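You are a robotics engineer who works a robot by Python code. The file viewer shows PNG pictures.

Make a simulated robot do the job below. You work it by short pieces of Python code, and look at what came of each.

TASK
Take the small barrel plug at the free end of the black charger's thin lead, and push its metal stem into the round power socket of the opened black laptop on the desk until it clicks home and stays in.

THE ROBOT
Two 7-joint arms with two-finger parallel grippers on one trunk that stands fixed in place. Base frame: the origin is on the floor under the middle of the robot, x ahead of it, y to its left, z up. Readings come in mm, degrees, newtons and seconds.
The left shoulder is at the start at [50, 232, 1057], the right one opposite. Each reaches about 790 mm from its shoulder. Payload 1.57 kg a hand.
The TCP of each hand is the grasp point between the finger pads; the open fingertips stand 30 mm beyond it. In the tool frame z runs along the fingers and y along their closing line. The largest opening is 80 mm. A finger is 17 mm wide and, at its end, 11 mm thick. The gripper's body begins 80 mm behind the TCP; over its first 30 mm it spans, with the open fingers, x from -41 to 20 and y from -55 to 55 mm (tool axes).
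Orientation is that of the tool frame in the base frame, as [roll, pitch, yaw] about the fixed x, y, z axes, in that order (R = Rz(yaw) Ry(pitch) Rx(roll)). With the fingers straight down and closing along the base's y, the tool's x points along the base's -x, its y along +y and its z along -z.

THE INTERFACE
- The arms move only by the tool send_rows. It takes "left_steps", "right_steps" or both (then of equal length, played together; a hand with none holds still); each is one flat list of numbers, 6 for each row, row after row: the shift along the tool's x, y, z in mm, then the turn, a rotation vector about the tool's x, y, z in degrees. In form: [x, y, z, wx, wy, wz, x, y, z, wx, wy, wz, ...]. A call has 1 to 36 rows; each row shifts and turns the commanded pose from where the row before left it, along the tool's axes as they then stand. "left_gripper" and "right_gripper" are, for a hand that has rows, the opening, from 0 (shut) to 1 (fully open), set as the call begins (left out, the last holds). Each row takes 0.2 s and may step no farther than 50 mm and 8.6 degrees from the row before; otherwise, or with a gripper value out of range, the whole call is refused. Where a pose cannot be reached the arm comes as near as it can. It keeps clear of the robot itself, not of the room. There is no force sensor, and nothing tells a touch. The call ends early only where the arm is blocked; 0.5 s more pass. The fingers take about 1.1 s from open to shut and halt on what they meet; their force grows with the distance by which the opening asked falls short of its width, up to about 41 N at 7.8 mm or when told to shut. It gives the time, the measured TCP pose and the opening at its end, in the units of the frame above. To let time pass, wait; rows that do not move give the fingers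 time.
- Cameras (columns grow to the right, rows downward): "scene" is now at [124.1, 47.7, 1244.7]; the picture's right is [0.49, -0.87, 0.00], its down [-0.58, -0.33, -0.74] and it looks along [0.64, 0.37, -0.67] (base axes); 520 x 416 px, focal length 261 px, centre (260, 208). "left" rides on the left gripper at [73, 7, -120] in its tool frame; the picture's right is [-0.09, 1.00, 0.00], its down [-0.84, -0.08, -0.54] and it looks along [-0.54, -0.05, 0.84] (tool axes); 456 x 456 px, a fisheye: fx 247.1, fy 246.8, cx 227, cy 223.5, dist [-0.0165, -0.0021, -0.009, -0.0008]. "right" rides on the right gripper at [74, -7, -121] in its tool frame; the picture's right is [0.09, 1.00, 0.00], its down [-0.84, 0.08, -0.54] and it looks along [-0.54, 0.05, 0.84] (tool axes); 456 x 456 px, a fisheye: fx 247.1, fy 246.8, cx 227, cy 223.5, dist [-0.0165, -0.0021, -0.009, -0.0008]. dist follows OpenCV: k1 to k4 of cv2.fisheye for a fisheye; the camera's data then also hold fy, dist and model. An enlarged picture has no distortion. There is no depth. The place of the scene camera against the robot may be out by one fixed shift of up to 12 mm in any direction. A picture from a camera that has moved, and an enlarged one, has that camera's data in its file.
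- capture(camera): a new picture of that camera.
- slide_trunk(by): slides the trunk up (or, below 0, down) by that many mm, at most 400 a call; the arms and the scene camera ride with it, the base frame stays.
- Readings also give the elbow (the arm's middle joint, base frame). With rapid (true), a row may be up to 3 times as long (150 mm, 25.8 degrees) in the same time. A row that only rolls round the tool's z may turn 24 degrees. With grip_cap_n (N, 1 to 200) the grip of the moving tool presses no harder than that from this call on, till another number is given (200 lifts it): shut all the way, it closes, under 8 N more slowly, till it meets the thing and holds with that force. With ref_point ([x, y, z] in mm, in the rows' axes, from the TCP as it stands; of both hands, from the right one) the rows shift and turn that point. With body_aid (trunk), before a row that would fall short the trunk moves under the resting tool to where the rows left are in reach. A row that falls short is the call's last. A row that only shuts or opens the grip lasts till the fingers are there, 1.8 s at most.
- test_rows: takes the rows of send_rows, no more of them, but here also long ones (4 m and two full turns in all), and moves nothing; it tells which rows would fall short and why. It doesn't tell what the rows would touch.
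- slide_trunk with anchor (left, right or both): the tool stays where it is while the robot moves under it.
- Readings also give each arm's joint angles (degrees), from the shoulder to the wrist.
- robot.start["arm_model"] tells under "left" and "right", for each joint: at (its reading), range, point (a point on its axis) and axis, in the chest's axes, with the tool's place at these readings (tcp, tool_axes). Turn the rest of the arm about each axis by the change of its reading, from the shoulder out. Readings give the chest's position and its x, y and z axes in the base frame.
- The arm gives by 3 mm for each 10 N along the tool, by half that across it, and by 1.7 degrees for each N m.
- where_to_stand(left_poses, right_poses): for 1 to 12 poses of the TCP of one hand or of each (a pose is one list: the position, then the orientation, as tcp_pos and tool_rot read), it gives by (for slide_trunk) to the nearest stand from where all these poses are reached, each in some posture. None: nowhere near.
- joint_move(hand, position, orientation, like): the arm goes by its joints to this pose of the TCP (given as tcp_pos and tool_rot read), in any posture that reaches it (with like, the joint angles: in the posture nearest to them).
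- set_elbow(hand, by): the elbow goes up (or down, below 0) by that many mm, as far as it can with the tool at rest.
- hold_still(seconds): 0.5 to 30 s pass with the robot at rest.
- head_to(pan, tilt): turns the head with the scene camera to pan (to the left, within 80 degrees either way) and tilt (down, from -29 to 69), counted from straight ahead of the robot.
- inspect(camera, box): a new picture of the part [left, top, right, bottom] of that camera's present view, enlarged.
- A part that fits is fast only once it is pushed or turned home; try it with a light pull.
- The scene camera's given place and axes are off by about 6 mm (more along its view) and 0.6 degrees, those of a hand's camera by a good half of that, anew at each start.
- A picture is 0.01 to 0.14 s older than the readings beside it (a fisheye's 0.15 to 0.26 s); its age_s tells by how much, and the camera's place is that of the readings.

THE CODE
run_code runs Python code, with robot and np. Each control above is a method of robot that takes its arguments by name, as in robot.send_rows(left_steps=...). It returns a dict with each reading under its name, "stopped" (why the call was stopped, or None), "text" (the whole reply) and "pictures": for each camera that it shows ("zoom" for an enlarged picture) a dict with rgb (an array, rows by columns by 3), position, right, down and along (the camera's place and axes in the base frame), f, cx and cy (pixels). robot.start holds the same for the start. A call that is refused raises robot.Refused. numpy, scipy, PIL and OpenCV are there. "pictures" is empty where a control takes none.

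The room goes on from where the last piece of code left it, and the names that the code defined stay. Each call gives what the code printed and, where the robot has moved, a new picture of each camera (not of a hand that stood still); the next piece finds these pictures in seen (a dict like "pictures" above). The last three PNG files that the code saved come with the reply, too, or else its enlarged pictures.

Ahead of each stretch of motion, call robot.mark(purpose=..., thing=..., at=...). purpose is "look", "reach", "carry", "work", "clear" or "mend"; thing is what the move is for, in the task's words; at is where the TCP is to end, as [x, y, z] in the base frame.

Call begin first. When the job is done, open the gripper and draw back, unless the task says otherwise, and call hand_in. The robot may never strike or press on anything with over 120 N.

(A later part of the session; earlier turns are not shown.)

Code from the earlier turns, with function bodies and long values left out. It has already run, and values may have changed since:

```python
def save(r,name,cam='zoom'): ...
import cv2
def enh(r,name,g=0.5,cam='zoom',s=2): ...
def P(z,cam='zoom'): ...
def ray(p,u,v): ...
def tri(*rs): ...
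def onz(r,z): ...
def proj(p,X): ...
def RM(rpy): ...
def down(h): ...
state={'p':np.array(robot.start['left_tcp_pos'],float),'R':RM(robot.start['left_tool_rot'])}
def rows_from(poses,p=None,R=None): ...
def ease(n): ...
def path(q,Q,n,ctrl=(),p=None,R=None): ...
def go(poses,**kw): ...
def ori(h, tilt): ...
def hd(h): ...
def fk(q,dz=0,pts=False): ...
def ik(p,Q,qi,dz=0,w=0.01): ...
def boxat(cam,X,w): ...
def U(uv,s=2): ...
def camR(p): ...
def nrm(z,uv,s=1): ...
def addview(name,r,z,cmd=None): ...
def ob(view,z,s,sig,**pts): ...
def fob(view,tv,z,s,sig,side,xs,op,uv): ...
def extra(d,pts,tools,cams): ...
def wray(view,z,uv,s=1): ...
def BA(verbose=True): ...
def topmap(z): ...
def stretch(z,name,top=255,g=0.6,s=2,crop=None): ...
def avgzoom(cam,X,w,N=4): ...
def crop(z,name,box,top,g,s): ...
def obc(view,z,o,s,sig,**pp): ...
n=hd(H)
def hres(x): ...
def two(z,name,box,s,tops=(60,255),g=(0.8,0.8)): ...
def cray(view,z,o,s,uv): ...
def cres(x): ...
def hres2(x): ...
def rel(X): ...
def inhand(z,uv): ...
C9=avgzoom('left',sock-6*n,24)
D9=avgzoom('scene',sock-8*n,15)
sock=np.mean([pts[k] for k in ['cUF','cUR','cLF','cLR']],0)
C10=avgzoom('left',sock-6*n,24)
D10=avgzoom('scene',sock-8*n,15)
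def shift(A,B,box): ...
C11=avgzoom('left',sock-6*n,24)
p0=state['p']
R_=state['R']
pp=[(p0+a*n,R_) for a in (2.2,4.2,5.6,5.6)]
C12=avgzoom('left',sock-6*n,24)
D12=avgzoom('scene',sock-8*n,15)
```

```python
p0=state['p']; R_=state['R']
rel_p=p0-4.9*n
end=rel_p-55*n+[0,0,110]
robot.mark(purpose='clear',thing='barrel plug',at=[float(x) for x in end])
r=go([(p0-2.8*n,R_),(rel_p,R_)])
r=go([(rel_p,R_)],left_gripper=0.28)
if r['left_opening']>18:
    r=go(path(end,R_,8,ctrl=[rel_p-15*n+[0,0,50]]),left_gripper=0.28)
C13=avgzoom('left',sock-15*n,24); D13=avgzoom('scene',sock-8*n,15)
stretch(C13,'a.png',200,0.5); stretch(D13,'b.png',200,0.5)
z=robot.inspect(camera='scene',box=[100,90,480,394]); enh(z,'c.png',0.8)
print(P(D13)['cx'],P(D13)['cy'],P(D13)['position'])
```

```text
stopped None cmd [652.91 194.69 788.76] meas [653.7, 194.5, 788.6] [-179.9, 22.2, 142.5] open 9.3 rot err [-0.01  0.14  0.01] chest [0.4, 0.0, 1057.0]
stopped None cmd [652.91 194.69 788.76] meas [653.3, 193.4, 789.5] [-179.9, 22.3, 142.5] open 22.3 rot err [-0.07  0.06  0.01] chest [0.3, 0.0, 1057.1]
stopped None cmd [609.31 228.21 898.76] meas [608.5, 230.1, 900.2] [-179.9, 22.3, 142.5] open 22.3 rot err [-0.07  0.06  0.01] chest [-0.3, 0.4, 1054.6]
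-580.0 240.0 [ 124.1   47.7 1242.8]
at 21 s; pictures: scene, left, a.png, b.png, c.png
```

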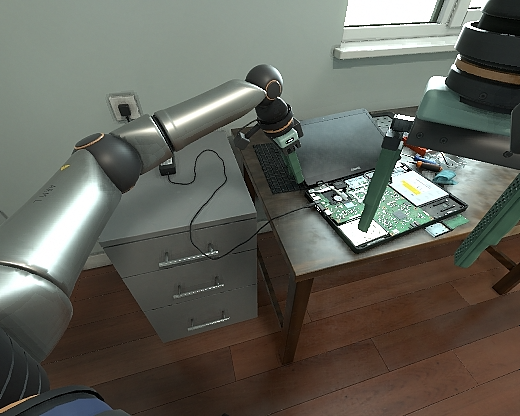

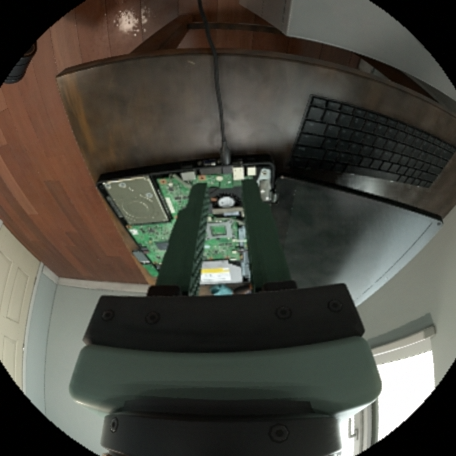

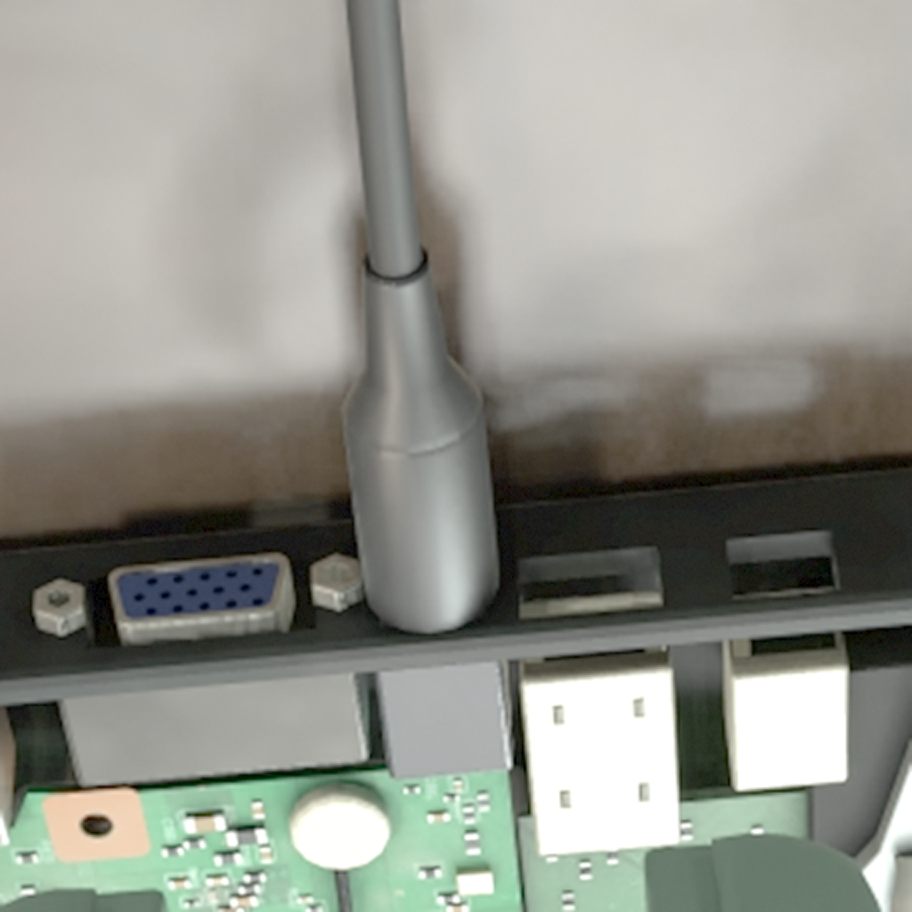

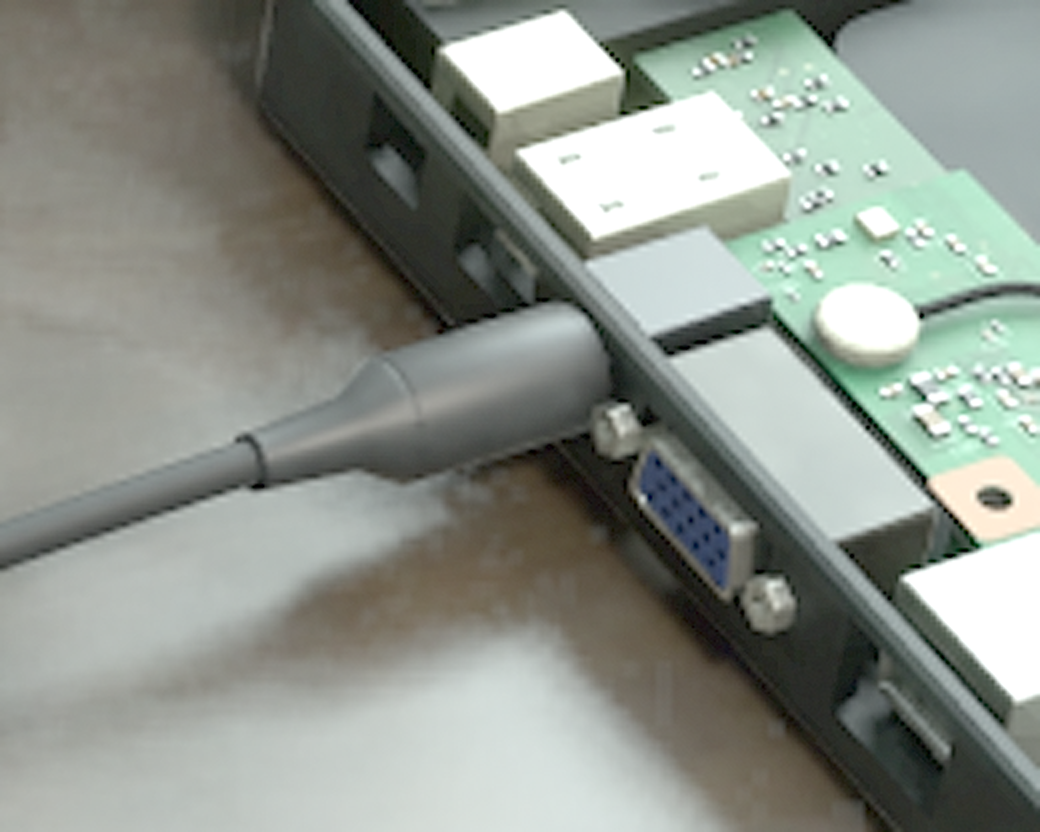

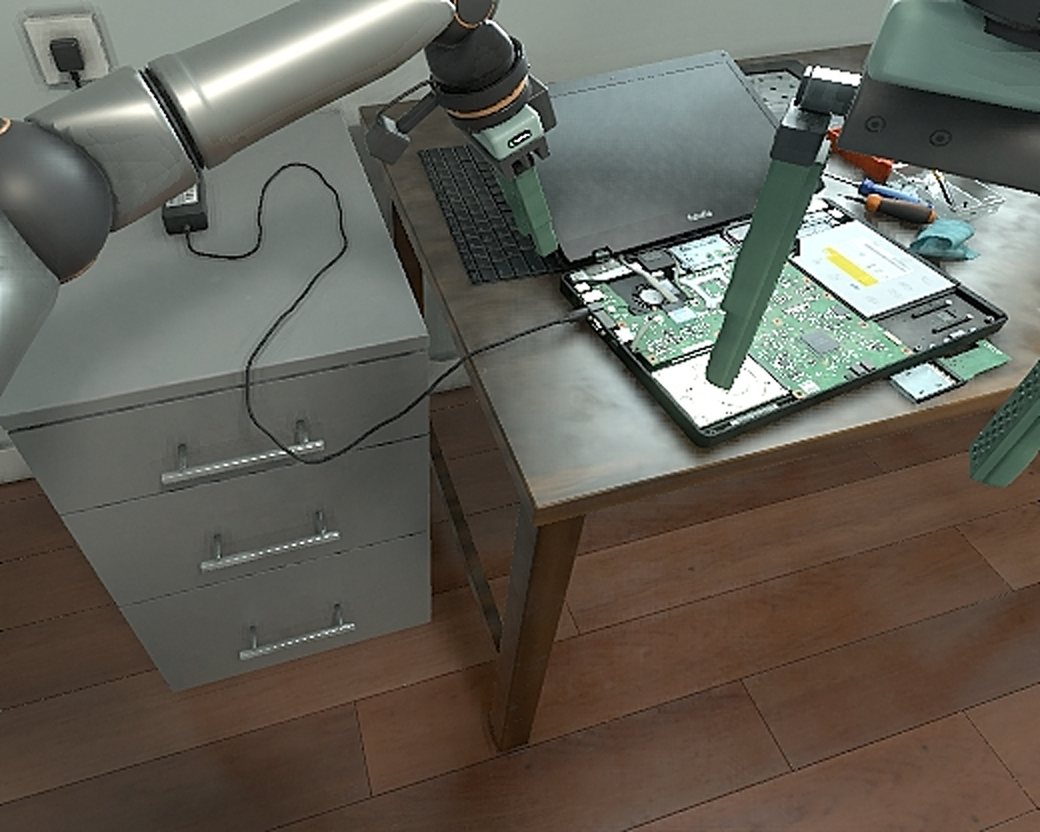

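Request:
hand_in()

```text
Handed in.
```

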